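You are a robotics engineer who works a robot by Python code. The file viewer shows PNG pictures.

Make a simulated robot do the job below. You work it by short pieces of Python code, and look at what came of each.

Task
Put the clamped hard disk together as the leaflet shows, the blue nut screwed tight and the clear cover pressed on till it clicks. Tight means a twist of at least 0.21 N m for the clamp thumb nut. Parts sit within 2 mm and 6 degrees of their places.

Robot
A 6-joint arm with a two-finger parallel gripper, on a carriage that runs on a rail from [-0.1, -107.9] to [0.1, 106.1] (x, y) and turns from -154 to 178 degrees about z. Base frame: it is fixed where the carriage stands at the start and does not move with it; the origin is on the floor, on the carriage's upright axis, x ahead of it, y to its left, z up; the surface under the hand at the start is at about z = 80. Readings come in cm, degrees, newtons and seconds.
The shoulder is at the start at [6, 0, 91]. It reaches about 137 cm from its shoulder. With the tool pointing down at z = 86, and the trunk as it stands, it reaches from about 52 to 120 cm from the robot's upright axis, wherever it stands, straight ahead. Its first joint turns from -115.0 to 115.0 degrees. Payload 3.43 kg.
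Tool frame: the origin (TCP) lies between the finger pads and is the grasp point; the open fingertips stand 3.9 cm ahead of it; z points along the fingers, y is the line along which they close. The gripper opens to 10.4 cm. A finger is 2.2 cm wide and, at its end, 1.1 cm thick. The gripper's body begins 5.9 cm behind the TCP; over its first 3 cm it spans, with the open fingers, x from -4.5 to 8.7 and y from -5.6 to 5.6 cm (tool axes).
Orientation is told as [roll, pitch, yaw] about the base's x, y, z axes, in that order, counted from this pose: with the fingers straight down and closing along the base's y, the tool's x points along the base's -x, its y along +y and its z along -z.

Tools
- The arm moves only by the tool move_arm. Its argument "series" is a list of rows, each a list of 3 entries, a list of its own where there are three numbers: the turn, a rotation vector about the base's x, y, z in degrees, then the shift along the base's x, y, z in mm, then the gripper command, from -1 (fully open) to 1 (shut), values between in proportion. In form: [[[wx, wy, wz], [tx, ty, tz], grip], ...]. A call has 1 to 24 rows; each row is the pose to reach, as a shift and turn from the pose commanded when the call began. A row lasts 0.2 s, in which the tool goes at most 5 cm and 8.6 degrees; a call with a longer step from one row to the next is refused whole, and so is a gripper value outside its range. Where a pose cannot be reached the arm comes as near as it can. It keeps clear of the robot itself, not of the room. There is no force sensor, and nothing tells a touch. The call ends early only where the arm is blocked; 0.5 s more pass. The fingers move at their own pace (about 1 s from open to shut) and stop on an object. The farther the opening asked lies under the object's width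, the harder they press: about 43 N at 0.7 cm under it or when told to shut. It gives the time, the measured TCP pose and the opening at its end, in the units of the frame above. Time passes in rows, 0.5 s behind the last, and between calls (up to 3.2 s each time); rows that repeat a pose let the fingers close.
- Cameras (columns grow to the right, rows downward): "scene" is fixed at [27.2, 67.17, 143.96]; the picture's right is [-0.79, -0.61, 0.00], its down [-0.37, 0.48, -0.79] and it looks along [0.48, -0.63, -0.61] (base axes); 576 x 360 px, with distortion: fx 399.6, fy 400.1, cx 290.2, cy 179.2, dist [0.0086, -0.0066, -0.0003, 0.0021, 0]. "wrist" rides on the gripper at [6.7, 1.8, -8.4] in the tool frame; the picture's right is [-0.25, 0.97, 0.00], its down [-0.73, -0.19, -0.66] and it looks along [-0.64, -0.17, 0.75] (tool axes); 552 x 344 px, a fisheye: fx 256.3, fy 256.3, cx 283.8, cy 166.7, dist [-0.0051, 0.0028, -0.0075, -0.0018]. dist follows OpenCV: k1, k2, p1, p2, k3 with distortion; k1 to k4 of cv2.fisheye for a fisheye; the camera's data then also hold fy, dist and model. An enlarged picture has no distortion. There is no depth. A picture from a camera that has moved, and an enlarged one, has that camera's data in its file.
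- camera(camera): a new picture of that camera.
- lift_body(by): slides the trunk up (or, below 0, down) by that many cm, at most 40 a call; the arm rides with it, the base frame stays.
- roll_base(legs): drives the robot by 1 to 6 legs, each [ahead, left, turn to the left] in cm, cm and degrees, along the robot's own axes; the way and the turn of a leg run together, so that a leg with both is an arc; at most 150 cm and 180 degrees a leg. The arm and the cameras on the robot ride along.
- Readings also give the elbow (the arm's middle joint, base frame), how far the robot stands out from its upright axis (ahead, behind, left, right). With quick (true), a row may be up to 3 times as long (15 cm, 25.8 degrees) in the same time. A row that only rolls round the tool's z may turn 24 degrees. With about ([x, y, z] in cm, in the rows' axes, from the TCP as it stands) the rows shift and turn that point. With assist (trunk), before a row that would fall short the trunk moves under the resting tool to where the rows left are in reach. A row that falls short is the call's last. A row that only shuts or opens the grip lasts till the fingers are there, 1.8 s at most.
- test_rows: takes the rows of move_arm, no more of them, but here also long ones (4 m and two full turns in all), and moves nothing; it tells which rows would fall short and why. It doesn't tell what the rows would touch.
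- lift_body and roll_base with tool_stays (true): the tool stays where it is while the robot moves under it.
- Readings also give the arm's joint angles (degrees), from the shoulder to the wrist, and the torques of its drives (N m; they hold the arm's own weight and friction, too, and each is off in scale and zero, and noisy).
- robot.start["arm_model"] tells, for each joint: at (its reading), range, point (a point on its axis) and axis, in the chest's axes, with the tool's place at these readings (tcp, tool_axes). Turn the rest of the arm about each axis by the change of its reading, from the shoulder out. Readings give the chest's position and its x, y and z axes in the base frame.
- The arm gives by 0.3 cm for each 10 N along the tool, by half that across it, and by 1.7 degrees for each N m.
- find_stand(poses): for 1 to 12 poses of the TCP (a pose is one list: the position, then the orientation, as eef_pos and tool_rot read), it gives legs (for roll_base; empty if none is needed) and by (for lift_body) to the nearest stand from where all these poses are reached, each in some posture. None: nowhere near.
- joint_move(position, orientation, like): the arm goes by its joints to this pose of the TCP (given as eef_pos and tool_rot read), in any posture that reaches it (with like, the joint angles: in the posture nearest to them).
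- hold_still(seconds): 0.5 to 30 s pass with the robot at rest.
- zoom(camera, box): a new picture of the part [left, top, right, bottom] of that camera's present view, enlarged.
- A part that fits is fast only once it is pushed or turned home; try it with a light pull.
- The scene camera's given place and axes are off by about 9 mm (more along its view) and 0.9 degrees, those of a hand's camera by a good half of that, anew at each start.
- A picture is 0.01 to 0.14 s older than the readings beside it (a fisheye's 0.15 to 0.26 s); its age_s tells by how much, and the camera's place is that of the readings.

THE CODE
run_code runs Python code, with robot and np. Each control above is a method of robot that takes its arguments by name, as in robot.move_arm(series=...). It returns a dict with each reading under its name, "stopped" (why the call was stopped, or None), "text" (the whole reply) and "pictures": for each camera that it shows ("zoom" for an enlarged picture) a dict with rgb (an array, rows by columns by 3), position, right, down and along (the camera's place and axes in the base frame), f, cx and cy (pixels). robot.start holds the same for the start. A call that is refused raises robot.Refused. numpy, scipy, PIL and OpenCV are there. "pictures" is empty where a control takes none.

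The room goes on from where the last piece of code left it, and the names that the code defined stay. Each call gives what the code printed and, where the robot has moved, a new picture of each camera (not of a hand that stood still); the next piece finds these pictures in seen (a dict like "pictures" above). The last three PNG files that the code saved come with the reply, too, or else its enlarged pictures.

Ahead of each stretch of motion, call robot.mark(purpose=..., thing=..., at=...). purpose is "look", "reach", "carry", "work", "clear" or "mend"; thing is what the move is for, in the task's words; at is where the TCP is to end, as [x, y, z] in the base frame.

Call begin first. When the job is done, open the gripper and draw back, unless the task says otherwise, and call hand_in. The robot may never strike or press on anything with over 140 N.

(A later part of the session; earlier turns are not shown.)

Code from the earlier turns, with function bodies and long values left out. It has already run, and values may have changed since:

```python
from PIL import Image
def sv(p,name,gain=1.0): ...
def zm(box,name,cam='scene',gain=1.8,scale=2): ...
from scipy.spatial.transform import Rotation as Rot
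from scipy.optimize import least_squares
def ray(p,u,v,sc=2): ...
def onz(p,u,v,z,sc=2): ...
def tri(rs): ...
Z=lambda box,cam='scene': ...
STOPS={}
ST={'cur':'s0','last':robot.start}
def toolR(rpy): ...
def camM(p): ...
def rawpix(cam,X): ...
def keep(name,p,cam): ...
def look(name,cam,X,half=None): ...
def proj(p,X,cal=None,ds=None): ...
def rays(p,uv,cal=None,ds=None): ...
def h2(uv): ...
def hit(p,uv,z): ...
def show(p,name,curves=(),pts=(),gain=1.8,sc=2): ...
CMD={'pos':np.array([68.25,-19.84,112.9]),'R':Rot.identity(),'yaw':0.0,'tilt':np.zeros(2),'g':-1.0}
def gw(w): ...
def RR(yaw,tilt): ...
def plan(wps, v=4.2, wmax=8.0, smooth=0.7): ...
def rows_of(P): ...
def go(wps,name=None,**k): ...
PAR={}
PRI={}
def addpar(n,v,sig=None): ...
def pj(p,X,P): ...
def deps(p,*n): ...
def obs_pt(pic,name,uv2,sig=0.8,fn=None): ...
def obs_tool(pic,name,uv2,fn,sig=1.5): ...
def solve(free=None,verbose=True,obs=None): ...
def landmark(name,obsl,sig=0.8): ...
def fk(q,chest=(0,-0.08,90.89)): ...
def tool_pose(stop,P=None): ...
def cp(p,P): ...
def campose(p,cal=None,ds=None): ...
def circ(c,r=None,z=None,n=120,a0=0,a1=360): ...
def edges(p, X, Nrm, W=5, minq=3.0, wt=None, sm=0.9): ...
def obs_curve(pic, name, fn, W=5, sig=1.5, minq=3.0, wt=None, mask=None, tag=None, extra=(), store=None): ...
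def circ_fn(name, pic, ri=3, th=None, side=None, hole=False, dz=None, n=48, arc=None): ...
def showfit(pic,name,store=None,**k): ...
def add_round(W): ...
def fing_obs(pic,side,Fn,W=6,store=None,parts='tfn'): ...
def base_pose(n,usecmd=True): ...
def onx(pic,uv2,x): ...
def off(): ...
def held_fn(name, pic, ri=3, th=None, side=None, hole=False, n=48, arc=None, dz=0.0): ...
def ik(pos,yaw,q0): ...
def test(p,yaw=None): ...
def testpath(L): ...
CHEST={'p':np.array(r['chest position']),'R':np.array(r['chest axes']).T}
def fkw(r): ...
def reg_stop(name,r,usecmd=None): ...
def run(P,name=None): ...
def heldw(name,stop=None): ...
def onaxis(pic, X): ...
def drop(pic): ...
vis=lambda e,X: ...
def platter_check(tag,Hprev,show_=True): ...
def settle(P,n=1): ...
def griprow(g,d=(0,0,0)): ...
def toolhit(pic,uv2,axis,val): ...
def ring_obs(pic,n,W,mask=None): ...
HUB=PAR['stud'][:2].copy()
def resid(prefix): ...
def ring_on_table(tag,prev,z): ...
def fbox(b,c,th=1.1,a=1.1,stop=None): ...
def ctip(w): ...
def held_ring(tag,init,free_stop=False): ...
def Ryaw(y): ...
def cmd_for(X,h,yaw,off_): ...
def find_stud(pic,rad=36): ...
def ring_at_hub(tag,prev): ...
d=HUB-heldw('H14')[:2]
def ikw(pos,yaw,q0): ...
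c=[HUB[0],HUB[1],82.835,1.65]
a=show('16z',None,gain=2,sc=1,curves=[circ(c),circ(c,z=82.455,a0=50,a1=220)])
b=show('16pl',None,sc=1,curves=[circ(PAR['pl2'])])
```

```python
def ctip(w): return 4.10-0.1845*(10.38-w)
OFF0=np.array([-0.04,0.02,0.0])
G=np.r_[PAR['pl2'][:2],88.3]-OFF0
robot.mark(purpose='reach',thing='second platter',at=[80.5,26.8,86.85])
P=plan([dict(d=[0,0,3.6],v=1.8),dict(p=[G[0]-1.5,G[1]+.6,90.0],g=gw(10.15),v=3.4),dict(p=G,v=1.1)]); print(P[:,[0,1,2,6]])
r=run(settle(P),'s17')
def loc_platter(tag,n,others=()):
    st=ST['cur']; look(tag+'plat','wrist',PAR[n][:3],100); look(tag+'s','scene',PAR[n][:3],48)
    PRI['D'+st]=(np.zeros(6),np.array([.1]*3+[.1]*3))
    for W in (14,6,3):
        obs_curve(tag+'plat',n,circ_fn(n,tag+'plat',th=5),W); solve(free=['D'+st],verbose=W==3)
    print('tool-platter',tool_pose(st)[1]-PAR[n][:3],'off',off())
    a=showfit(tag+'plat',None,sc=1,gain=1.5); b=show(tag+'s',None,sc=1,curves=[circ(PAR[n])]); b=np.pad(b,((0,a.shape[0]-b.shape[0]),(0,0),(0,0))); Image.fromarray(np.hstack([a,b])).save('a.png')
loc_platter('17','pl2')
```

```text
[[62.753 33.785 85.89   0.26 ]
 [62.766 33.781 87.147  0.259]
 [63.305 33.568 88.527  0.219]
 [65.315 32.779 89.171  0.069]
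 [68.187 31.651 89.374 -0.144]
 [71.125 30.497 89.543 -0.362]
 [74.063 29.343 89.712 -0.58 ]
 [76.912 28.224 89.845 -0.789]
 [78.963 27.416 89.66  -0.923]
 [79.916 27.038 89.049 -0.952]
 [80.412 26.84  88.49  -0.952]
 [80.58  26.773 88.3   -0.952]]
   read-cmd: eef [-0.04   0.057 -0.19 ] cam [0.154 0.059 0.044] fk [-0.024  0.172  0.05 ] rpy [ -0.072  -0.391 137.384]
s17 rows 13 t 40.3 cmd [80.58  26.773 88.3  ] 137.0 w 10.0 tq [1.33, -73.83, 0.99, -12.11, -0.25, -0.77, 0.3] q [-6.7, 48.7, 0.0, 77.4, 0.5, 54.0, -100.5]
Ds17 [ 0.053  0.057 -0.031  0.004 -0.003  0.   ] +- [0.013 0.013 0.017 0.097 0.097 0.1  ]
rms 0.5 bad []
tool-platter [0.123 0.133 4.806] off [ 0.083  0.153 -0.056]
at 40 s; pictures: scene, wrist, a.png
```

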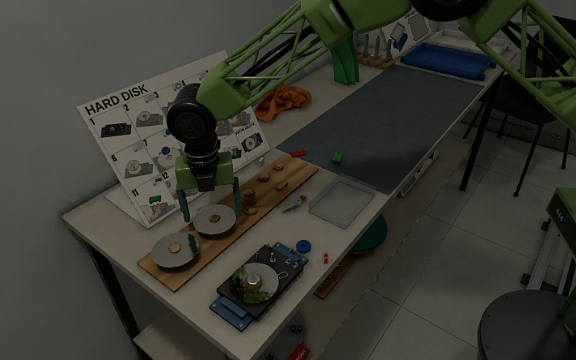

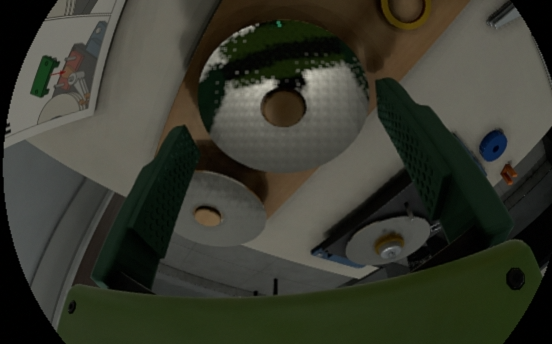

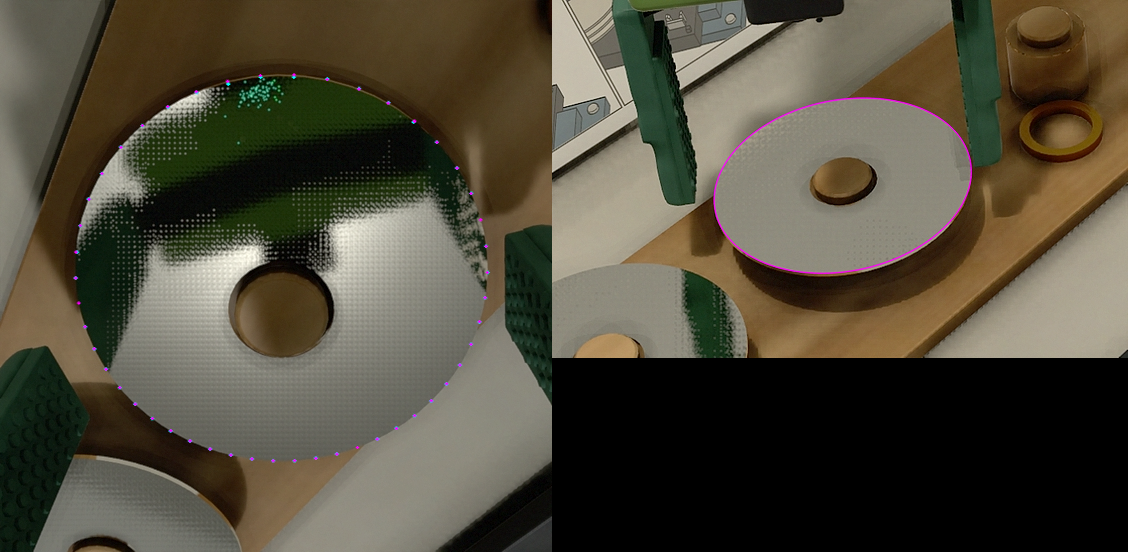

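```python
r=robot.hold_still(seconds=1.0); reg_stop('s18',r); print(r['joint torques'],r['joint angles'],r['gripper_width'])
loc_platter('18','pl2')
```

```text
read-cmd: eef [-0.05   0.067 -0.19 ] cam [0.136 0.068 0.052] fk [0.034 0.18  0.04 ] rpy [ -0.067  -0.32  137.37 ]
[1.45, -74.16, 1.24, -12.0, -0.16, -0.58, 0.22] [-6.7, 48.7, 0.0, 77.4, 0.4, 53.9, -100.5] 10.0
Ds18 [ 0.033  0.002 -0.025  0.002 -0.005  0.   ] +- [0.013 0.014 0.017 0.097 0.097 0.1  ]
rms 0.5 bad []
tool-platter [0.113 0.087 4.812] off [ 0.073  0.107 -0.051]
at 41 s; pictures: scene, wrist, a.png
```

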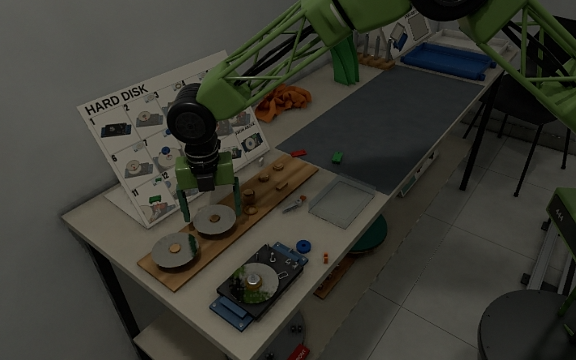

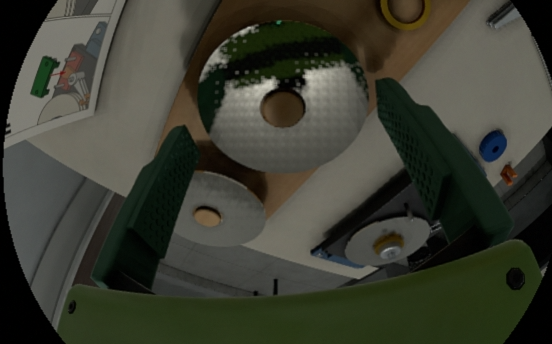

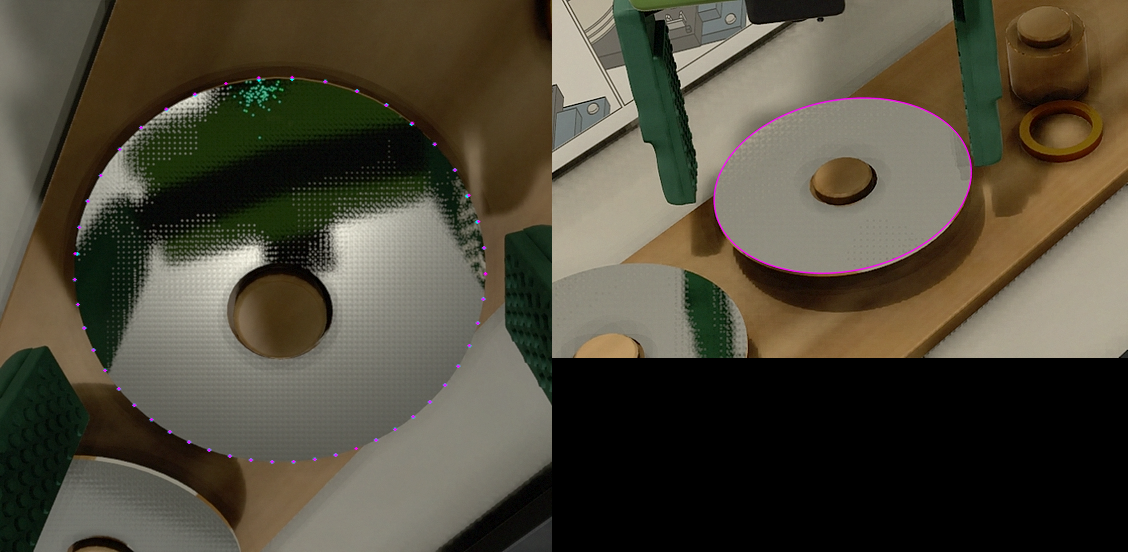

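```python
P=plan([dict(d=[-0.07,-0.055,-1.42],n=3)],smooth=0); q=P[-1].copy(); q[6]=gw(9.1)
r=run(np.vstack([P,q]),'s19')
def held_platter(tag,init):
    st=ST['cur']; H='H'+tag; addpar(H,list(init)+[4.75,1.256,.16,0,0],[.3,.1,.3,.004,.004,.01,1,1]); C=heldw(H)
    look(tag+'plat','wrist',C,105); look(tag+'s','scene',C,48)
    for W in (12,6,3):
        obs_curve(tag+'plat',H,held_fn(H,tag+'plat',th=5),W,extra=['D'+st]); solve(free=[H],verbose=W==3)
    a=showfit(tag+'plat',None,sc=1,gain=1.5); b=show(tag+'s',None,sc=1); b=np.pad(b,((0,a.shape[0]-b.shape[0]),(0,0),(0,0))); Image.fromarray(np.hstack([a,b])).save('a.png')
held_platter('19',[0,0,3.41])
```

```text
read-cmd: eef [-0.01   0.132  0.05 ] cam [-0.059 -0.034 -0.015] fk [0.029 0.165 0.052] rpy [ -0.013  -0.359 137.423]
s19 rows 4 t 42.9 cmd [80.51  26.718 86.88 ] 137.0 w 9.47 tq [1.1, -74.32, 1.45, -12.17, -0.11, -0.58, 0.18] q [-6.7, 49.3, 0.0, 78.0, 0.4, 52.8, -100.5]
H19 [ 0.053 -0.019  3.407  4.75   1.256  0.16   0.064  0.371] +- [0.011 0.014 0.028 0.004 0.004 0.01  0.323 0.391]
rms 0.5 bad []
at 43 s; pictures: scene, wrist, a.png
```

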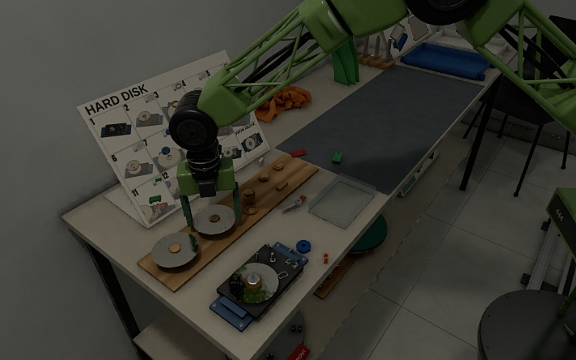

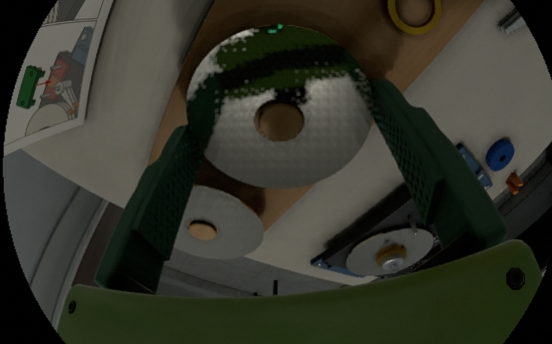

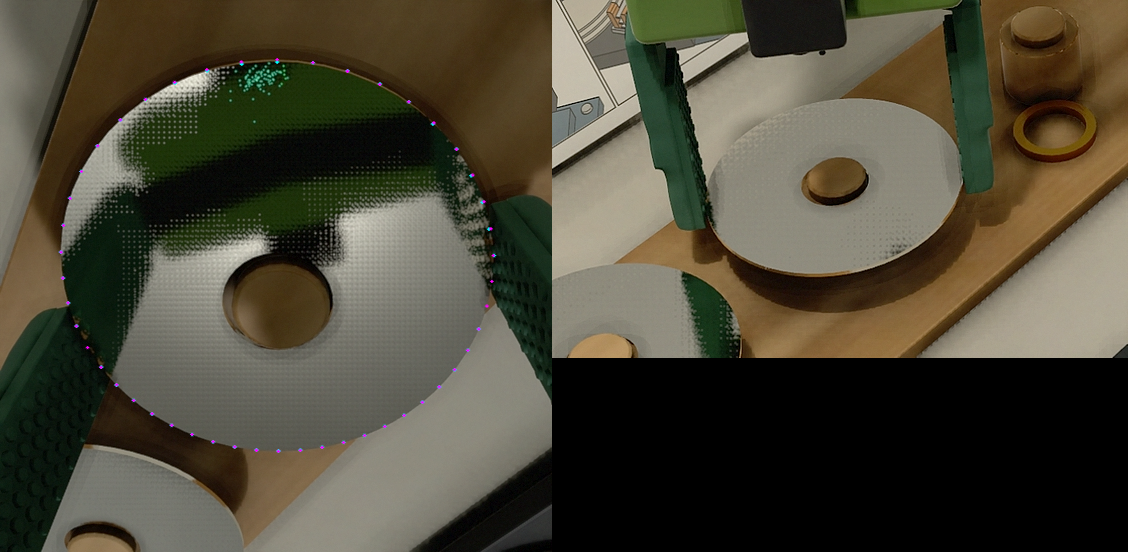

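```python
OFFH=np.array([-0.02,0.04,-0.06])
G=cmd_for([HUB[0],HUB[1],83.85+0.16],PAR['H19'],137,OFFH)
robot.mark(purpose='carry',thing='second platter',at=list(np.round(G-[0,0,1.0],2)))
P=plan([dict(d=[0,0,3.0],v=1.3),dict(p=[G[0]+1.2,G[1]-.5,90.0],v=3.4),dict(p=[G[0],G[1],89.3],v=0.9),dict(p=G,v=0.9)]); print(P[:,:3])
r=run(settle(P),'s20')
def platter_check(tag,Hprev):
    st=ST['cur']; H='H'+tag; addpar(H,PAR[Hprev].copy(),[.3,.1,.3,.004,.004,.01,1,1]); C=heldw(H); PRI['D'+st]=(np.zeros(6),np.array([.1]*3+[.1]*3))
    look(tag+'hole','wrist',C+[0,0,.3],46); look(tag+'plat','wrist',C,105); look(tag+'s','scene',C+[0,-.5,0],48)
    uv,best=find_stud(tag+'hole'); obs_pt(tag+'hole','stud',uv,1); solve(free=['D'+st],verbose=False)
    for W in (12,6,3):
        for pic in [tag+'plat',tag+'s']: obs_curve(pic,H,held_fn(H,pic,th=5),min(W,12 if pic[-1]=='t' else 6),extra=['D'+st])
        obs_curve(tag+'hole',H,held_fn(H,tag+'hole',ri=4,th=5,hole=True,side='far'),min(W,6),extra=['D'+st],tag=H+'i')
        obs_curve(tag+'hole','stud',circ_fn('stud',tag+'hole',n=16),3,minq=2)
        solve(free=['D'+st,H],verbose=W==3)
    print('platter',heldw(H),'minus hub',heldw(H)[:2]-HUB,'off',off(),best)
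    a=showfit(tag+'hole',None,sc=1,gain=2); b=showfit(tag+'s',None,sc=1); b=np.pad(b,((0,a.shape[0]-b.shape[0]),(0,0),(0,0)))
    Image.fromarray(np.hstack([a,b])).save('a.png')
platter_check('20','H19')
```

```text
[[80.51  26.718 87.194]
 [80.51  26.718 88.119]
 [80.241 26.828 89.223]
 [78.672 27.471 89.812]
 [75.901 28.606 89.913]
 [72.934 29.821 89.934]
 [69.967 31.037 89.955]
 [67.013 32.248 89.974]
 [64.497 33.279 89.911]
 [63.147 33.836 89.625]
 [62.63  34.05  89.09 ]
 [62.503 34.104 88.333]
 [62.5   34.105 87.694]
 [62.5   34.105 87.477]]
   read-cmd: eef [-0.01  -0.015  0.003] cam [0.206 0.043 0.005] fk [0.128 0.125 0.163] rpy [ -0.022  -0.425 137.345]
s20 rows 15 t 46.3 cmd [62.5   34.105 87.477] 137.0 w 9.47 tq [1.3, -67.72, 1.43, -11.21, -0.18, -0.67, 0.22] q [-17.8, 43.2, 0.0, 91.6, 0.5, 45.2, -89.4]
Ds20 [ 0.04   0.05  -0.053  0.018  0.006 -0.   ] +- [0.011 0.014 0.024 0.098 0.099 0.1  ]
H20 [ 0.043 -0.018  3.409  4.749  1.256  0.158  0.306  0.222] +- [0.01  0.005 0.021 0.004 0.003 0.01  0.248 0.242]
rms 0.61 bad []
platter [62.674 34.209 84.079] minus hub [0.143 0.087] off [0.149 0.102 0.011] (np.float64(5.732434452126182), 9, -1)
at 46 s; pictures: scene, wrist, a.png
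```

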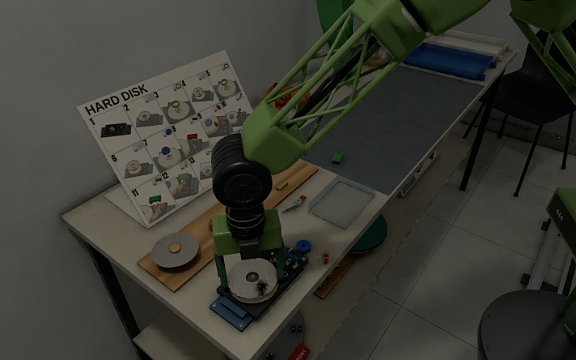

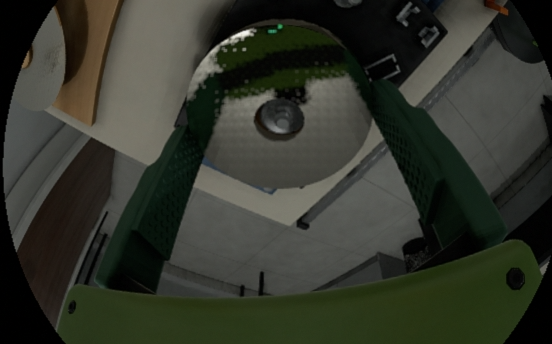

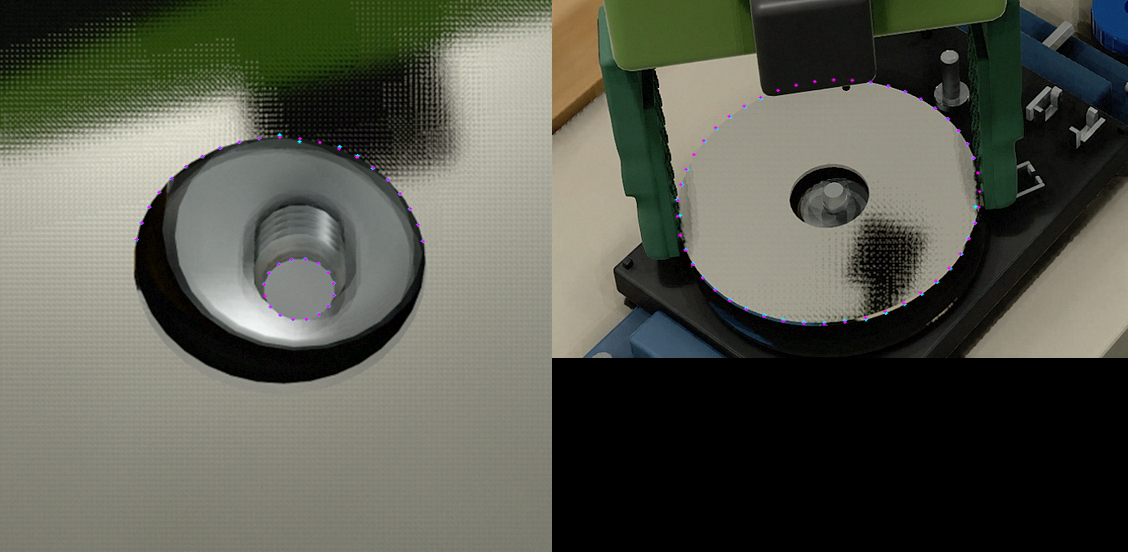

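```python
d=HUB-heldw('H20')[:2]
r=run(settle(plan([dict(d=[d[0],d[1],-0.32],n=2)],smooth=0)),'s21')
platter_check('21','H20')
```

```text
read-cmd: eef [ 0.113  0.022 -0.007] cam [0.219 0.135 0.052] fk [0.078 0.22  0.074] rpy [ -0.09   -0.414 137.391]
s21 rows 3 t 47.0 cmd [62.357 34.018 87.157] 137.0 w 9.47 tq [0.8, -68.11, 1.33, -11.2, -0.16, -0.58, 0.3] q [-17.9, 43.3, 0.0, 92.0, 0.5, 44.6, -89.4]
Ds21 [ 0.005  0.021 -0.001 -0.005  0.002  0.   ] +- [0.01  0.015 0.025 0.098 0.099 0.1  ]
H21 [ 0.044 -0.016  3.402  4.749  1.256  0.158  0.079  0.535] +- [0.01  0.005 0.021 0.004 0.003 0.01  0.23  0.219]
rms 0.72 bad []
platter [62.528 34.168 83.799] minus hub [-0.003  0.045] off [0.142 0.147 0.045] (np.float64(5.46875), 2, -2)
at 47 s; pictures: scene, wrist, a.png
```

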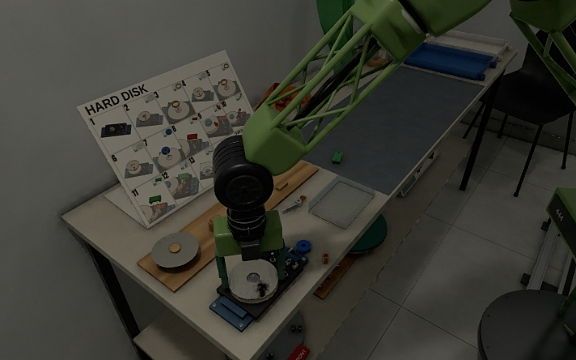

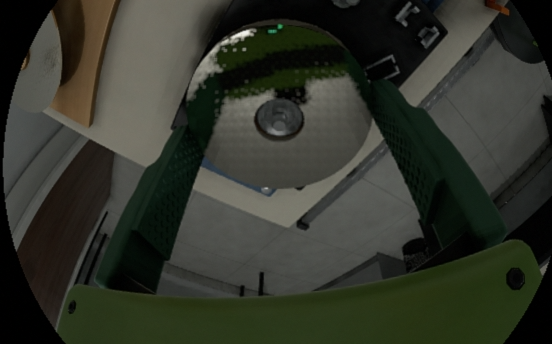

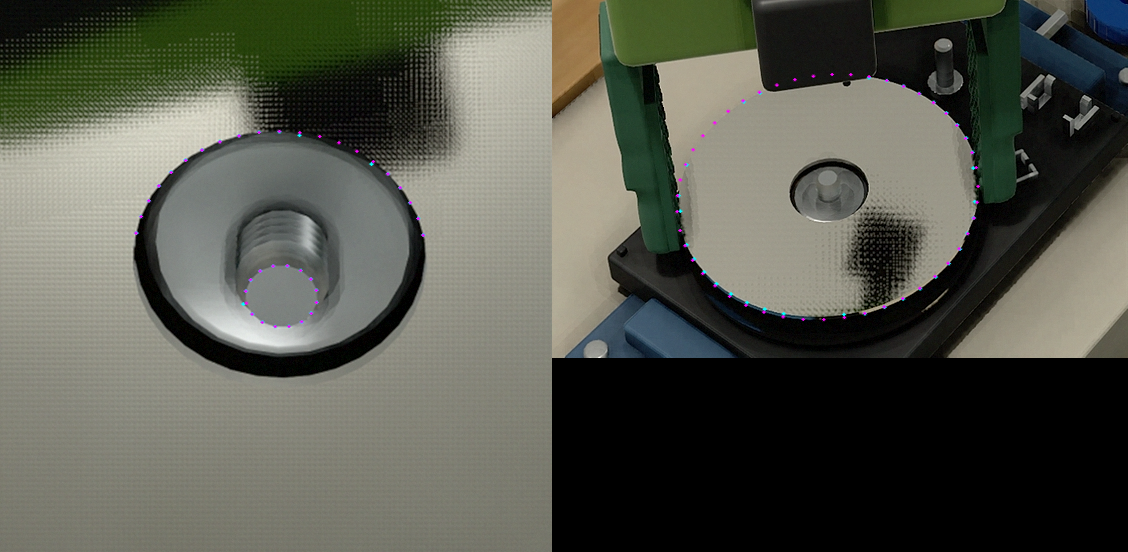

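```python
r=run(settle(plan([dict(d=[0,-0.025,-0.72],n=2)],smooth=0)),'s22')
platter_check('22','H21')
```

```text
read-cmd: eef [0.143 0.057 0.003] cam [ 0.257  0.048 -0.049] fk [0.068 0.22  0.075] rpy [ -0.022  -0.412 137.394]
s22 rows 3 t 47.7 cmd [62.357 33.993 86.437] 137.0 w 9.47 tq [2.3, -68.57, 1.14, -11.37, -0.15, -0.7, 0.26] q [-17.9, 43.7, 0.0, 92.2, 0.5, 44.1, -89.4]
Ds22 [-0.058  0.035  0.048  0.014  0.011  0.   ] +- [0.009 0.014 0.022 0.097 0.098 0.1  ]
H22 [ 0.072 -0.028  3.433  4.748  1.257  0.157  0.054 -0.039] +- [0.012 0.007 0.023 0.004 0.004 0.01  0.249 0.233]
rms 0.76 bad []
platter [62.509 34.128 83.068] minus hub [-0.022  0.005] off [0.098 0.144 0.065] (np.float64(5.548521115991635), -3, -10)
at 48 s; pictures: scene, wrist, a.png
```

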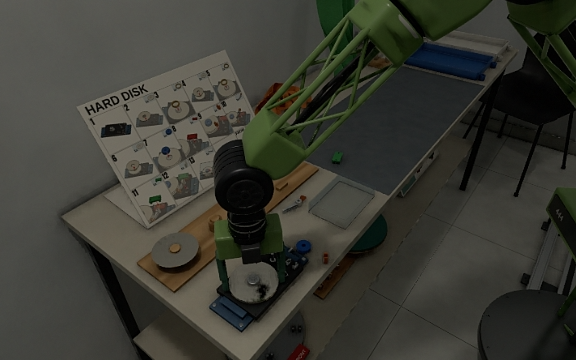

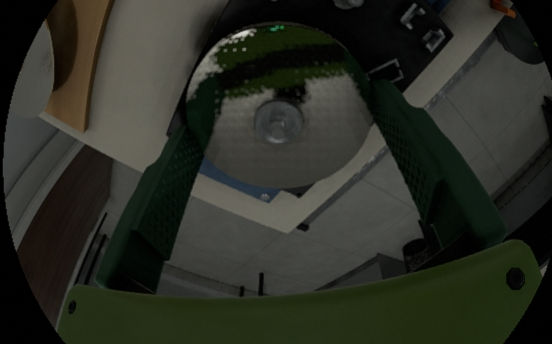

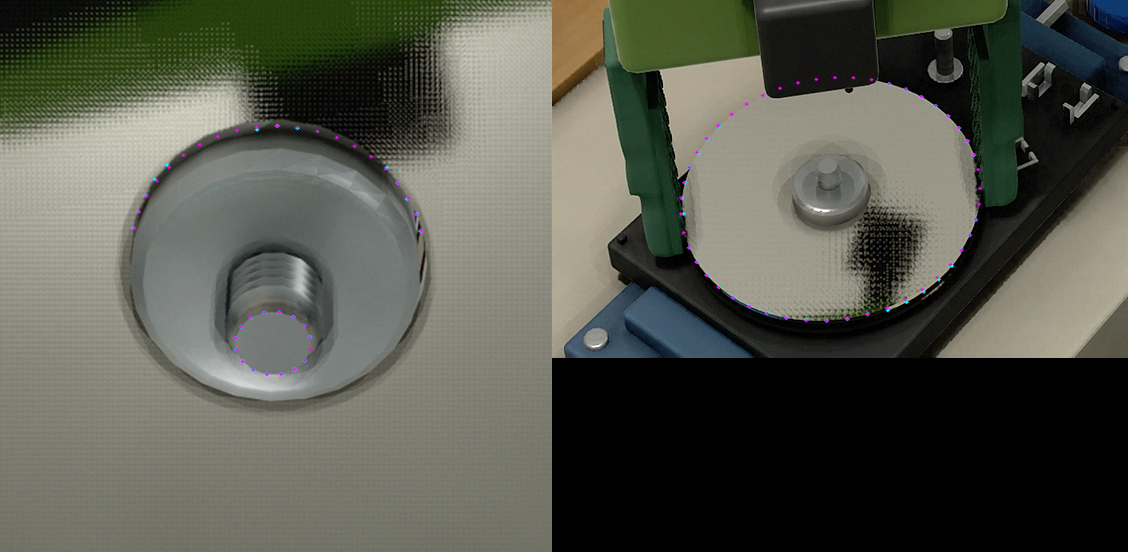

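```python
robot.mark(purpose='clear',thing='second platter',at=[62.4,34.0,89.8])
r=robot.move_arm(series=rows_of(griprow(gw(10.15)))); CMD['g']=gw(10.15); print(r['gripper_width'])
OFF0=np.array([0.0,0.05,0.02])
G=np.r_[PAR['ringB'][:2],81.09+0.7+ctip(4.0)]-OFF0
robot.mark(purpose='reach',thing='second spacer ring',at=[77.9,17.8,83.65])
P=plan([dict(d=[0,0,3.3],v=1.7),dict(p=[G[0]-1.5,G[1]+1.5,89.2],g=gw(4.0),v=3.4),dict(p=[G[0],G[1],87.4],v=1.6),dict(p=G,v=1.3)]); print(P[:,[0,1,2,6]])
r=run(settle(P),'s23')
look('23hub','scene',[62.5,33.5,83],48)
ring_on_table('23','ringB',81.09)
show('23hub','b.png',curves=[circ([HUB[0],HUB[1],82.995,4.75])])
```

```text
10.1
[[62.357 33.993 86.863 -0.952]
 [62.386 33.963 88.099 -0.95 ]
 [62.97  33.351 89.302 -0.9  ]
 [64.724 31.511 89.63  -0.753]
 [67.    29.123 89.56  -0.562]
 [69.299 26.712 89.472 -0.368]
 [71.598 24.301 89.384 -0.175]
 [73.889 21.899 89.291  0.017]
 [75.893 19.805 89.016  0.171]
 [77.146 18.52  88.266  0.227]
 [77.761 17.902 87.19   0.231]
 [77.925 17.738 85.98   0.231]
 [77.93  17.734 85.019  0.231]
 [77.93  17.734 84.693  0.231]]
   read-cmd: eef [ 0.08   0.066 -0.073] cam [ 0.07  -0.012  0.125] fk [0.045 0.18  0.121] rpy [  0.011  -0.446 137.409]
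s23 rows 15 t 51.5 cmd [77.93  17.734 84.693] 137.0 w 4.04 tq [1.49, -69.49, 0.65, -11.92, -0.14, -0.43, 0.22] q [-3.0, 45.3, 0.0, 91.0, 0.6, 43.8, -104.4]
R23 [77.913 17.809 81.095  1.647  1.252  0.4  ] +- [0.028 0.028 0.026 0.004 0.004 0.03 ]
Ds23 [ 0.026 -0.044  0.027 -0.001 -0.004  0.   ] +- [0.03  0.032 0.037 0.098 0.098 0.1  ]
rms 0.42 bad []
ring in tool [-0.079  0.041  3.69 ] ring-tool world [-0.107  0.041 -3.689] off [0.091 0.034 0.091]
at 52 s; pictures: scene, wrist, a.png, b.png
```

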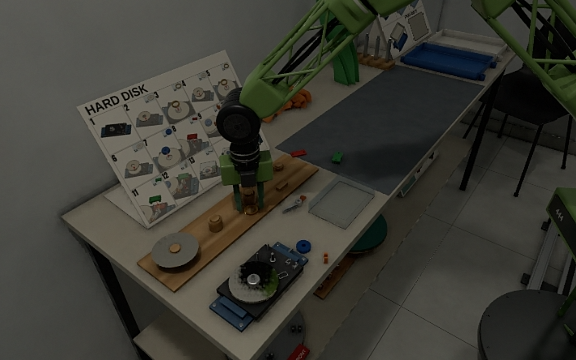

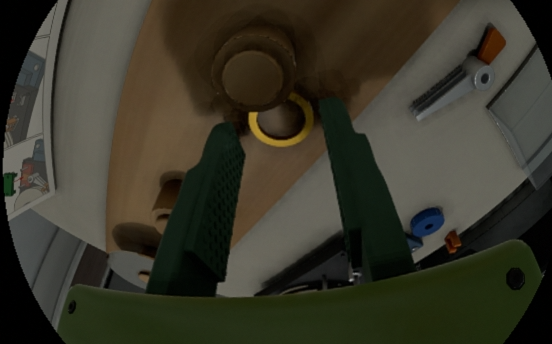

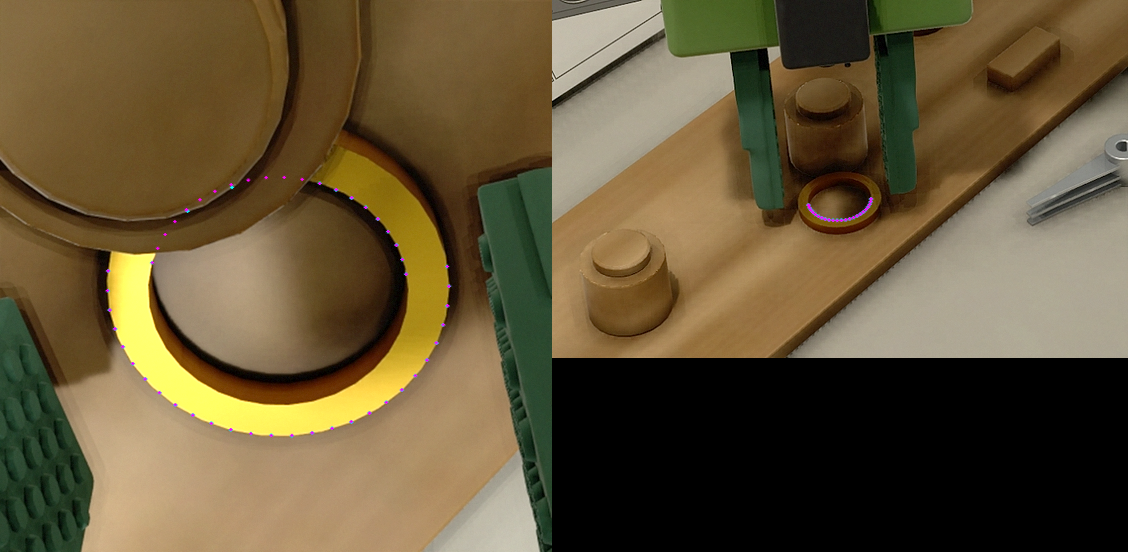

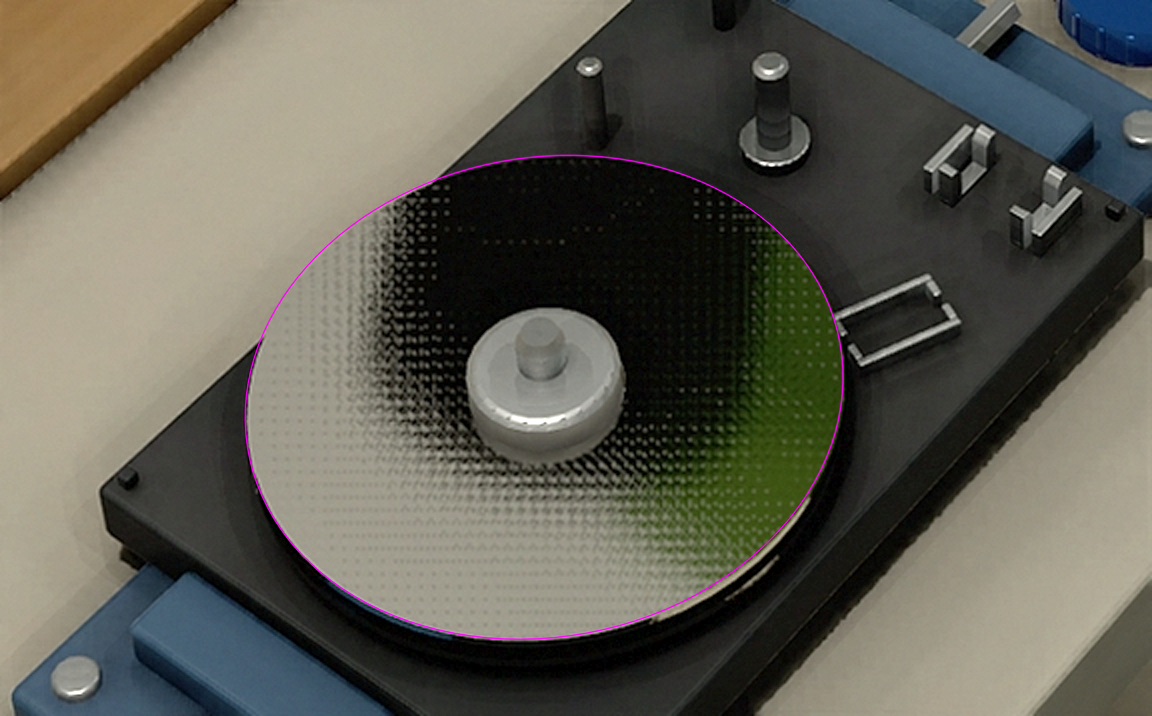

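```python
P=plan([dict(d=[-0.09,0.04,-1.11],n=3)],smooth=0); q=P[-1].copy(); q[6]=gw(2.85); q2=q.copy(); q2[2]-=0.14; qa=q.copy(); qa[6]=gw(3.4); qa[2]-=0.06
r=run(np.vstack([P,qa,q2,q2]),'s24')
held_ring('24',[0,0,2.42]); print(heldw('H24'))
if r['ok'] and 3.05<r['gripper_width']<3.4:
    G=cmd_for([HUB[0],HUB[1],83.8+0.38],PAR['H24'],137,np.array([0.04,0.12,0.0]))
    robot.mark(purpose='carry',thing='second spacer ring',at=list(np.round(G-[0,0,0.8],2)))
    P=plan([dict(d=[0,0,3.6],v=1.8),dict(d=[-2.5,2.5,1.4],v=3),dict(p=[G[0]+.9,G[1]-.9,88.7],v=3.4),dict(p=[G[0],G[1],88.1],v=0.9),dict(p=G,v=0.9)]); print(P[:,:3])
    r=run(settle(P),'s25'); ring_at_hub('25','H24')
```

```text
read-cmd: eef [-0.07   0.006 -0.013] cam [ 0.109 -0.031 -0.099] fk [0.003 0.016 0.11 ] rpy [ -0.064  -0.428 137.371]
s24 rows 6 t 53.4 cmd [77.84  17.774 83.443] 137.0 w 3.27 tq [1.76, -66.69, 1.84, -10.18, -0.13, -0.43, 0.22] q [-3.0, 45.9, 0.0, 91.6, 0.5, 42.6, -104.3]
H24 [ 0.033 -0.013  2.377  1.648  1.253  0.38   0.114  0.336] +- [0.026 0.007 0.038 0.003 0.003 0.01  0.517 0.558]
rms 0.54 bad []
[77.875 17.772 81.072]
[[77.84  17.774 83.893]
 [77.823 17.79  85.213]
 [77.391 18.222 86.798]
 [75.942 19.69  87.937]
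 [73.848 21.879 88.425]
 [71.601 24.281 88.523]
 [69.337 26.707 88.572]
 [67.074 29.133 88.62 ]
 [64.896 31.466 88.648]
 [63.354 33.102 88.516]
 [62.682 33.792 88.114]
 [62.477 33.997 87.428]
 [62.459 34.015 86.782]
 [62.459 34.015 86.557]]
   read-cmd: eef [ 0.011  0.015 -0.067] cam [ 0.078  0.097 -0.065] fk [-0.085  0.152  0.194] rpy [ -0.079  -0.426 137.394]
s25 rows 15 t 56.7 cmd [62.459 34.015 86.557] 137.0 w 3.27 tq [1.44, -68.15, 1.62, -11.01, -0.03, -0.69, 0.18] q [-17.9, 43.5, 0.0, 92.3, 0.5, 44.1, -89.4]
H25 [ 0.049 -0.009  2.347  1.648  1.253  0.38  -0.023  0.324] +- [0.02  0.007 0.034 0.003 0.003 0.01  0.351 0.414]
rms 0.32 bad []
Ds25 [-0.094  0.082  0.024  0.005  0.004 -0.001] +- [0.011 0.018 0.031 0.099 0.099 0.1  ]
H25 [ 0.045 -0.011  2.354  1.648  1.253  0.38  -0.017  0.23 ] +- [0.018 0.006 0.03  0.003 0.003 0.01  0.335 0.34 ]
rms 0.4 bad []
ring top [62.396 34.177 84.254] minus hub [-0.136  0.055] off [-0.092  0.17   0.051] (np.float64(5.630961505114112), -3, -14)
at 57 s; pictures: scene, wrist, a.png
```

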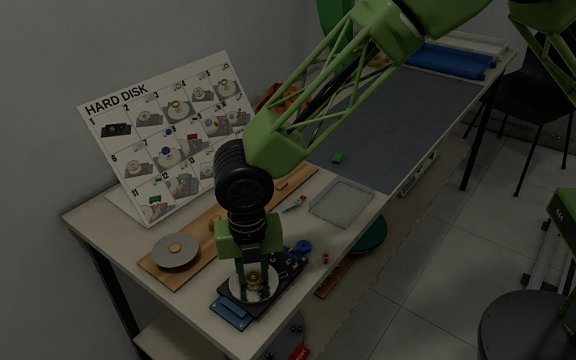

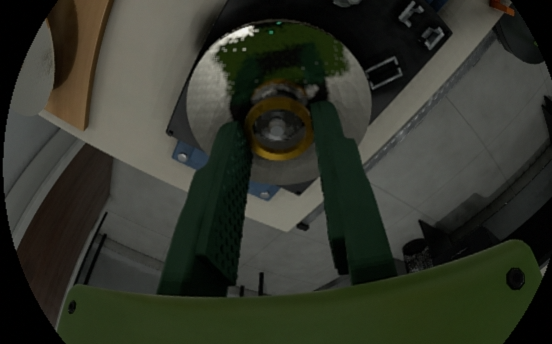

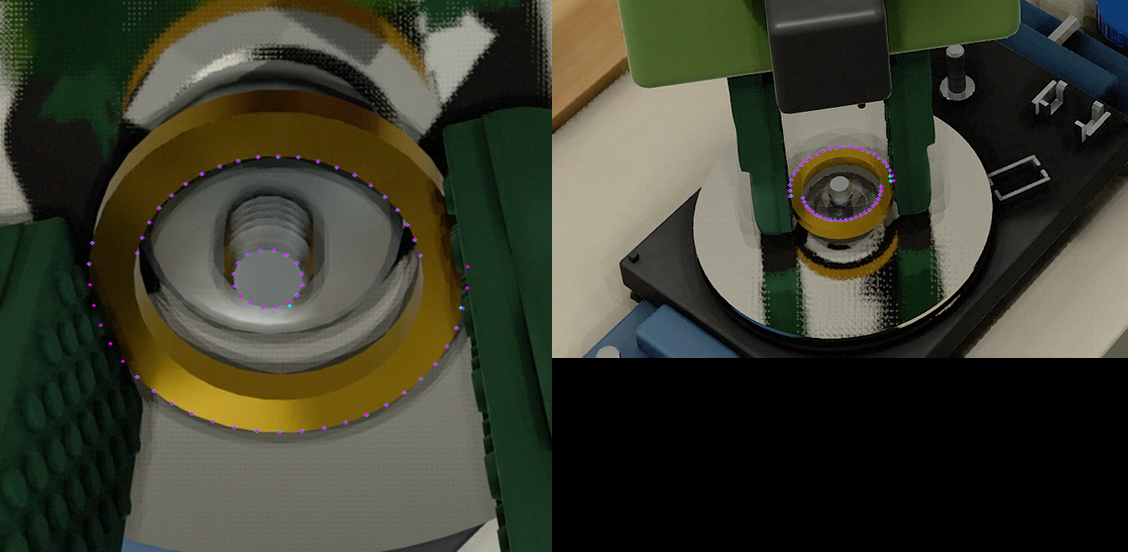

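```python
rad=np.array([0.663,0.749]); tan=np.array([-0.749,0.663])
d=0.055*rad-0.05*tan
r=run(settle(plan([dict(d=[d[0],d[1],-0.25],n=2)],smooth=0)),'s26'); ring_at_hub('26','H25')
e=heldw('H26')[:2]-HUB; print('rad',e@rad,'tan',e@tan)
```

```text
read-cmd: eef [-0.123  0.027 -0.067] cam [-0.084  0.171  0.043] fk [-0.065  0.248  0.045] rpy [ -0.087  -0.419 137.373]
s26 rows 3 t 57.5 cmd [62.533 34.023 86.307] 137.0 w 3.27 tq [1.41, -68.7, 1.34, -11.53, -0.03, -0.67, 0.26] q [-17.9, 43.8, 0.0, 92.2, 0.5, 43.9, -89.5]
H26 [ 0.049 -0.009  2.346  1.648  1.253  0.38  -0.03   0.344] +- [0.02  0.007 0.034 0.003 0.003 0.01  0.351 0.413]
rms 0.32 bad []
Ds26 [-0.001 -0.037 -0.098  0.006 -0.004 -0.001] +- [0.012 0.02  0.032 0.1   0.1   0.1  ]
H26 [ 0.04  -0.013  2.362  1.648  1.254  0.38  -0.028  0.19 ] +- [0.018 0.007 0.031 0.003 0.003 0.01  0.354 0.369]
rms 0.64 bad []
ring top [62.47  34.133 83.861] minus hub [-0.062  0.01 ] off [-0.092  0.112 -0.085] (np.float64(5.287105186388862), -5, 10)
rad -0.033617723182434105 tan 0.05327783005771103
at 57 s; pictures: scene, wrist, a.png
```

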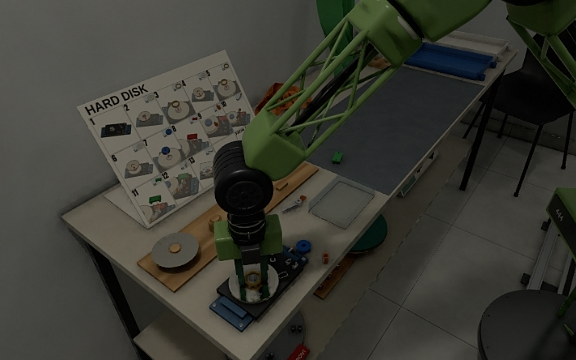

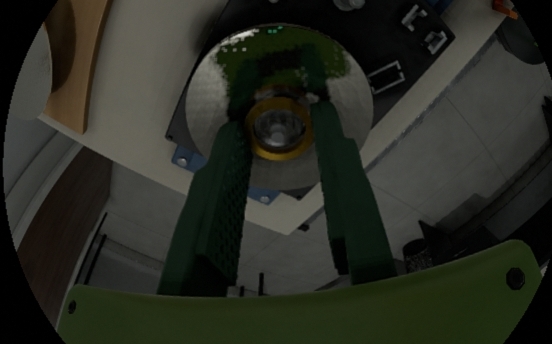

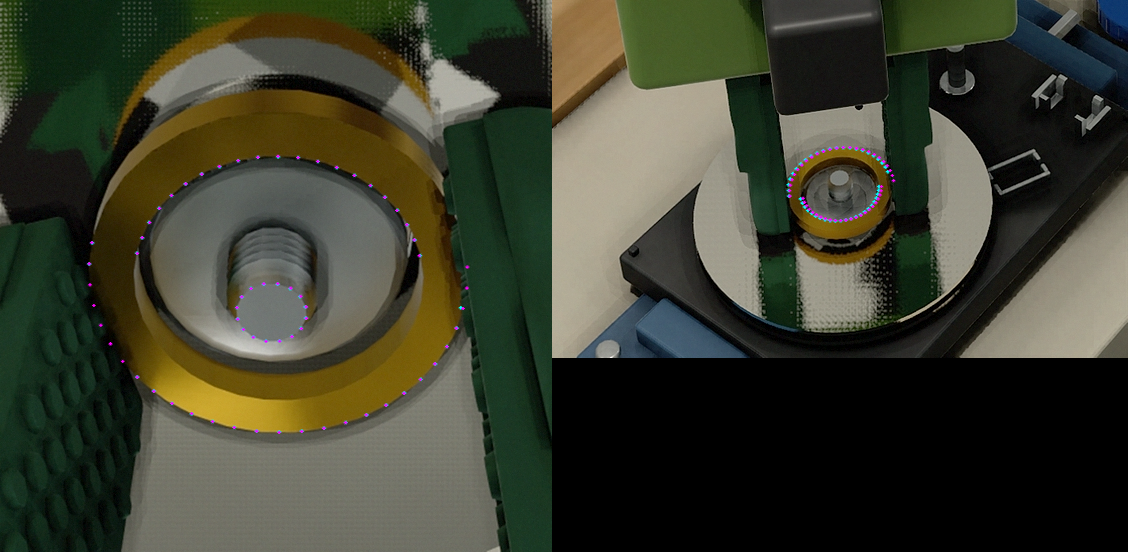

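```python
r=run(settle(plan([dict(d=[0,0,-0.42],n=2)],smooth=0)),'s27')
look('27z','scene',[62.5,34.1,83.4],24)
c=[HUB[0],HUB[1],83.375,1.65]
a=show('27z',None,gain=2,sc=1,curves=[circ(c),circ(c,z=82.995,a0=50,a1=220)])
if r['ok'] and r['joint torques'][1]<-65:
    robot.mark(purpose='clear',thing='second spacer ring',at=[62.5,34.0,89.3])
    r=run(griprow(gw(3.85),d=[0,0,0.06]),'s28'); look('28z','scene',[62.5,34.1,83.4],24)
    a=np.hstack([a,show('28z',None,gain=2,sc=1,curves=[circ(c),circ(c,z=82.995,a0=50,a1=220)])])
Image.fromarray(a).save('a.png')
```

```text
read-cmd: eef [-0.053 -0.063 -0.207] cam [ 0.096 -0.011 -0.093] fk [-0.021  0.147  0.05 ] rpy [ -0.091  -0.507 137.35 ]
s27 rows 3 t 58.1 cmd [62.533 34.023 85.887] 137.0 w 3.27 tq [1.61, -68.46, 1.56, -10.6, -0.31, -0.69, 0.22] q [-17.8, 44.0, 0.0, 92.4, 0.7, 43.5, -89.6]
   read-cmd: eef [-0.053 -0.063 -0.227] cam [ 0.086 -0.076 -0.16 ] fk [0.033 0.112 0.051] rpy [ -0.009   0.068 137.425]
s28 rows 1 t 58.8 cmd [62.533 34.023 85.947] 137.0 w 3.89 tq [1.49, -68.26, 1.44, -11.57, -0.18, -0.62, 0.21] q [-17.9, 44.0, 0.0, 92.3, -0.1, 43.7, -88.9]
at 59 s; pictures: scene, wrist, a.png
```

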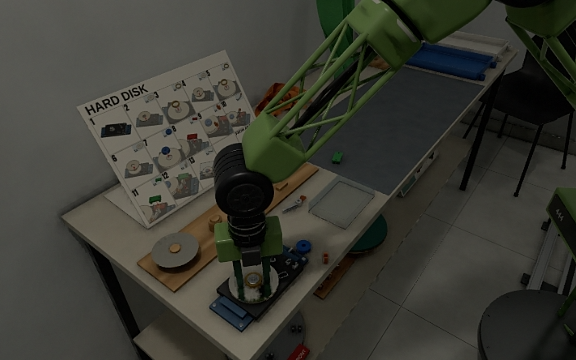

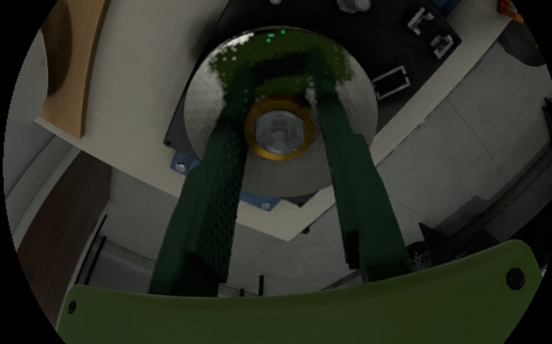

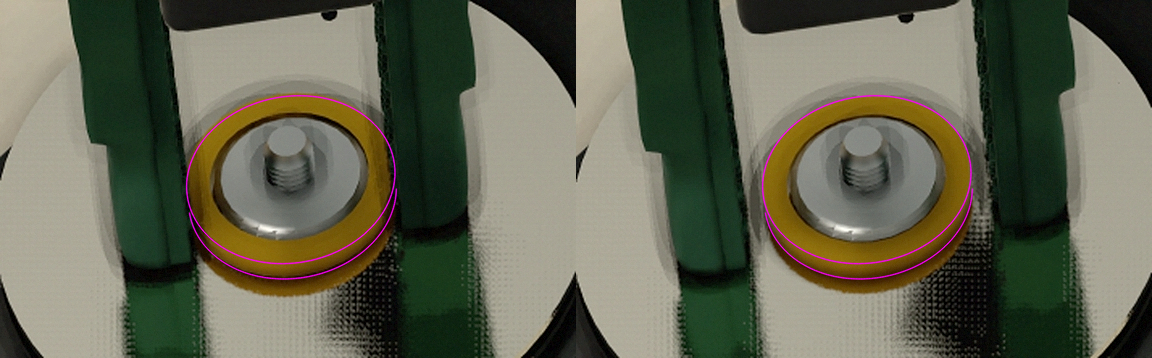

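```python
OFF0=np.array([0.04,0.08,-0.03])
G=np.r_[PAR['pl1'][:2],88.2]-OFF0
robot.mark(purpose='reach',thing='third platter',at=[80.5,38.0,86.85])
P=plan([dict(d=[0,0,3.2],v=1.7),dict(p=[G[0]-1.5,G[1]-.35,90.0],g=gw(10.2),v=3.2),dict(p=[G[0],G[1],89.3],v=1.0),dict(p=G,v=1.0)]); print(P[:,[0,1,2,6]])
r=run(settle(P),'s29'); loc_platter('29','pl1')
```

```text
[[62.533 34.023 86.379  0.26 ]
 [62.589 34.035 87.624  0.255]
 [63.493 34.231 88.846  0.188]
 [65.965 34.765 89.315  0.005]
 [69.045 35.431 89.484 -0.223]
 [72.143 36.1   89.645 -0.453]
 [75.236 36.768 89.804 -0.682]
 [77.979 37.364 89.873 -0.875]
 [79.616 37.727 89.652 -0.955]
 [80.313 37.888 89.105 -0.962]
 [80.499 37.932 88.48  -0.962]
 [80.505 37.933 88.23  -0.962]]
   read-cmd: eef [ 0.035 -0.043 -0.04 ] cam [ 0.181 -0.08  -0.135] fk [0.131 0.004 0.071] rpy [ -0.119   0.003 137.107]
s29 rows 13 t 61.6 cmd [80.505 37.933 88.23 ] 137.0 w 10.14 tq [1.22, -78.66, 0.79, -13.43, -0.07, -0.74, 0.17] q [-11.7, 54.7, 0.0, 63.2, 0.0, 62.0, -94.9]
Ds29 [-0.04   0.127 -0.027  0.016 -0.002 -0.   ] +- [0.013 0.013 0.017 0.097 0.097 0.1  ]
rms 0.5 bad []
tool-platter [0.035 0.007 4.74 ] off [ 0.075  0.087 -0.055]
at 62 s; pictures: scene, wrist, a.png
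```

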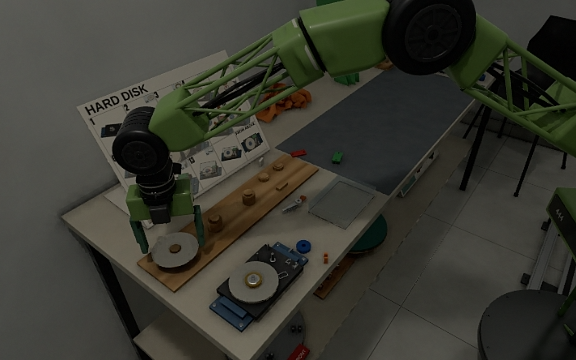

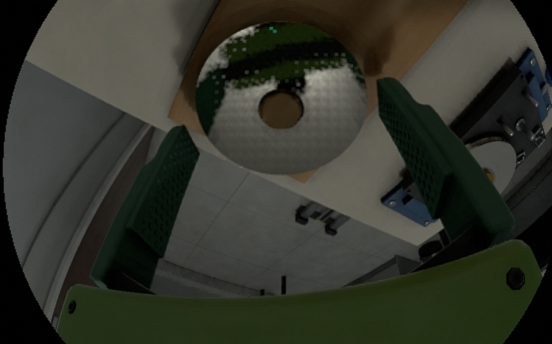

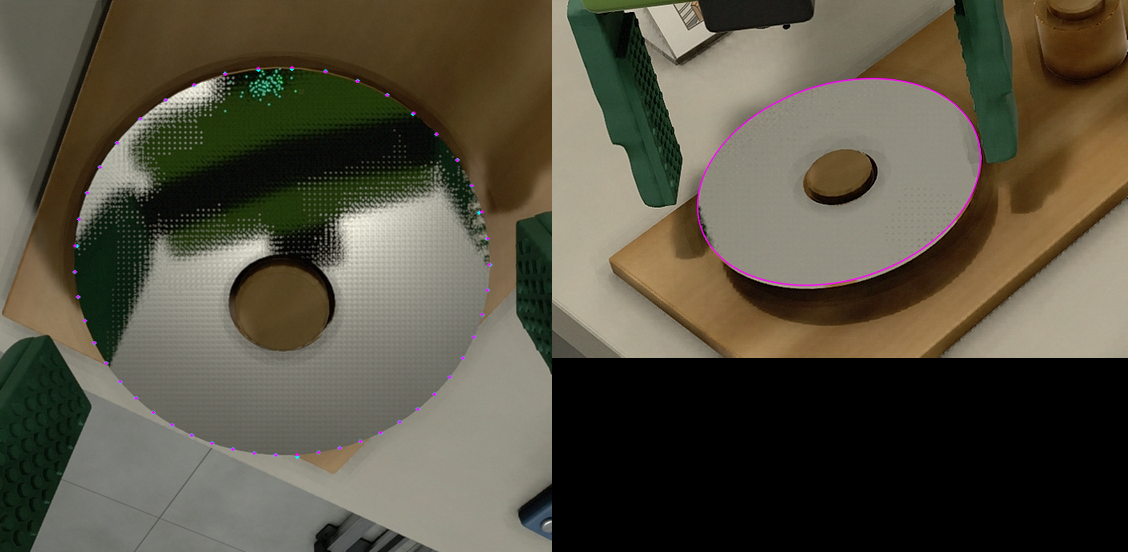

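```python
P=plan([dict(d=[-0.02,0,-1.35],n=3)],smooth=0); q=P[-1].copy(); q[6]=gw(9.1)
r=run(np.vstack([P,q]),'s30'); held_platter('30',[0,0,3.41])
if r['ok'] and 9.3<r['gripper_width']<9.6 and PAR['H30'][2]<3.52:
    G=cmd_for([HUB[0],HUB[1],83.8+0.16],PAR['H30'],137,np.array([0.06,0.08,0.0]))
    robot.mark(purpose='carry',thing='third platter',at=list(np.round(G-[0,0,0.4],2)))
    P=plan([dict(d=[0,0,3.0],v=1.3),dict(p=[G[0]+1.2,G[1]+.25,89.9],v=3.2),dict(p=[G[0],G[1],89.2],v=0.9),dict(p=G,v=0.9)])
    r=run(settle(P),'s31'); platter_check('31','H30')
    e=heldw('H31')[:2]-HUB; print('rad',e@rad,'tan',e@tan)
```

```text
read-cmd: eef [ 0.015 -0.023 -0.13 ] cam [0.11  0.192 0.003] fk [ 0.053  0.178 -0.017] rpy [ -0.17   -0.004 137.089]
s30 rows 4 t 63.2 cmd [80.485 37.933 86.88 ] 137.0 w 9.45 tq [1.21, -79.42, 1.05, -13.4, -0.09, -0.63, 0.22] q [-11.8, 55.3, 0.0, 63.7, 0.0, 60.9, -94.8]
H30 [ 0.064 -0.022  3.377  4.75   1.256  0.16  -0.207  0.051] +- [0.01  0.011 0.024 0.004 0.004 0.01  0.317 0.354]
rms 0.3 bad []
   read-cmd: eef [-0.11   0.13  -0.147] cam [0.131 0.16  0.005] fk [0.049 0.233 0.094] rpy [ -0.157   0.01  137.116]
s31 rows 15 t 66.3 cmd [62.41  34.07  87.337] 137.0 w 9.45 tq [0.97, -69.38, 1.29, -11.6, -0.18, -0.5, 0.11] q [-18.0, 43.2, 0.0, 91.9, 0.0, 44.7, -88.6]
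Ds31 [ 0.036 -0.032 -0.029  0.012  0.007  0.   ] +- [0.009 0.013 0.022 0.098 0.097 0.1  ]
H31 [ 0.055 -0.018  3.376  4.749  1.256  0.158 -0.073  0.059] +- [0.01  0.005 0.02  0.004 0.003 0.01  0.235 0.213]
rms 0.7 bad []
platter [62.528 34.196 83.923] minus hub [-0.004  0.073] off [ 0.06   0.143 -0.039] (np.float64(5.332214450216836), 3, 6)
rad 0.05215820017601736 tan 0.05130052434854669
at 66 s; pictures: scene, wrist, a.png
```

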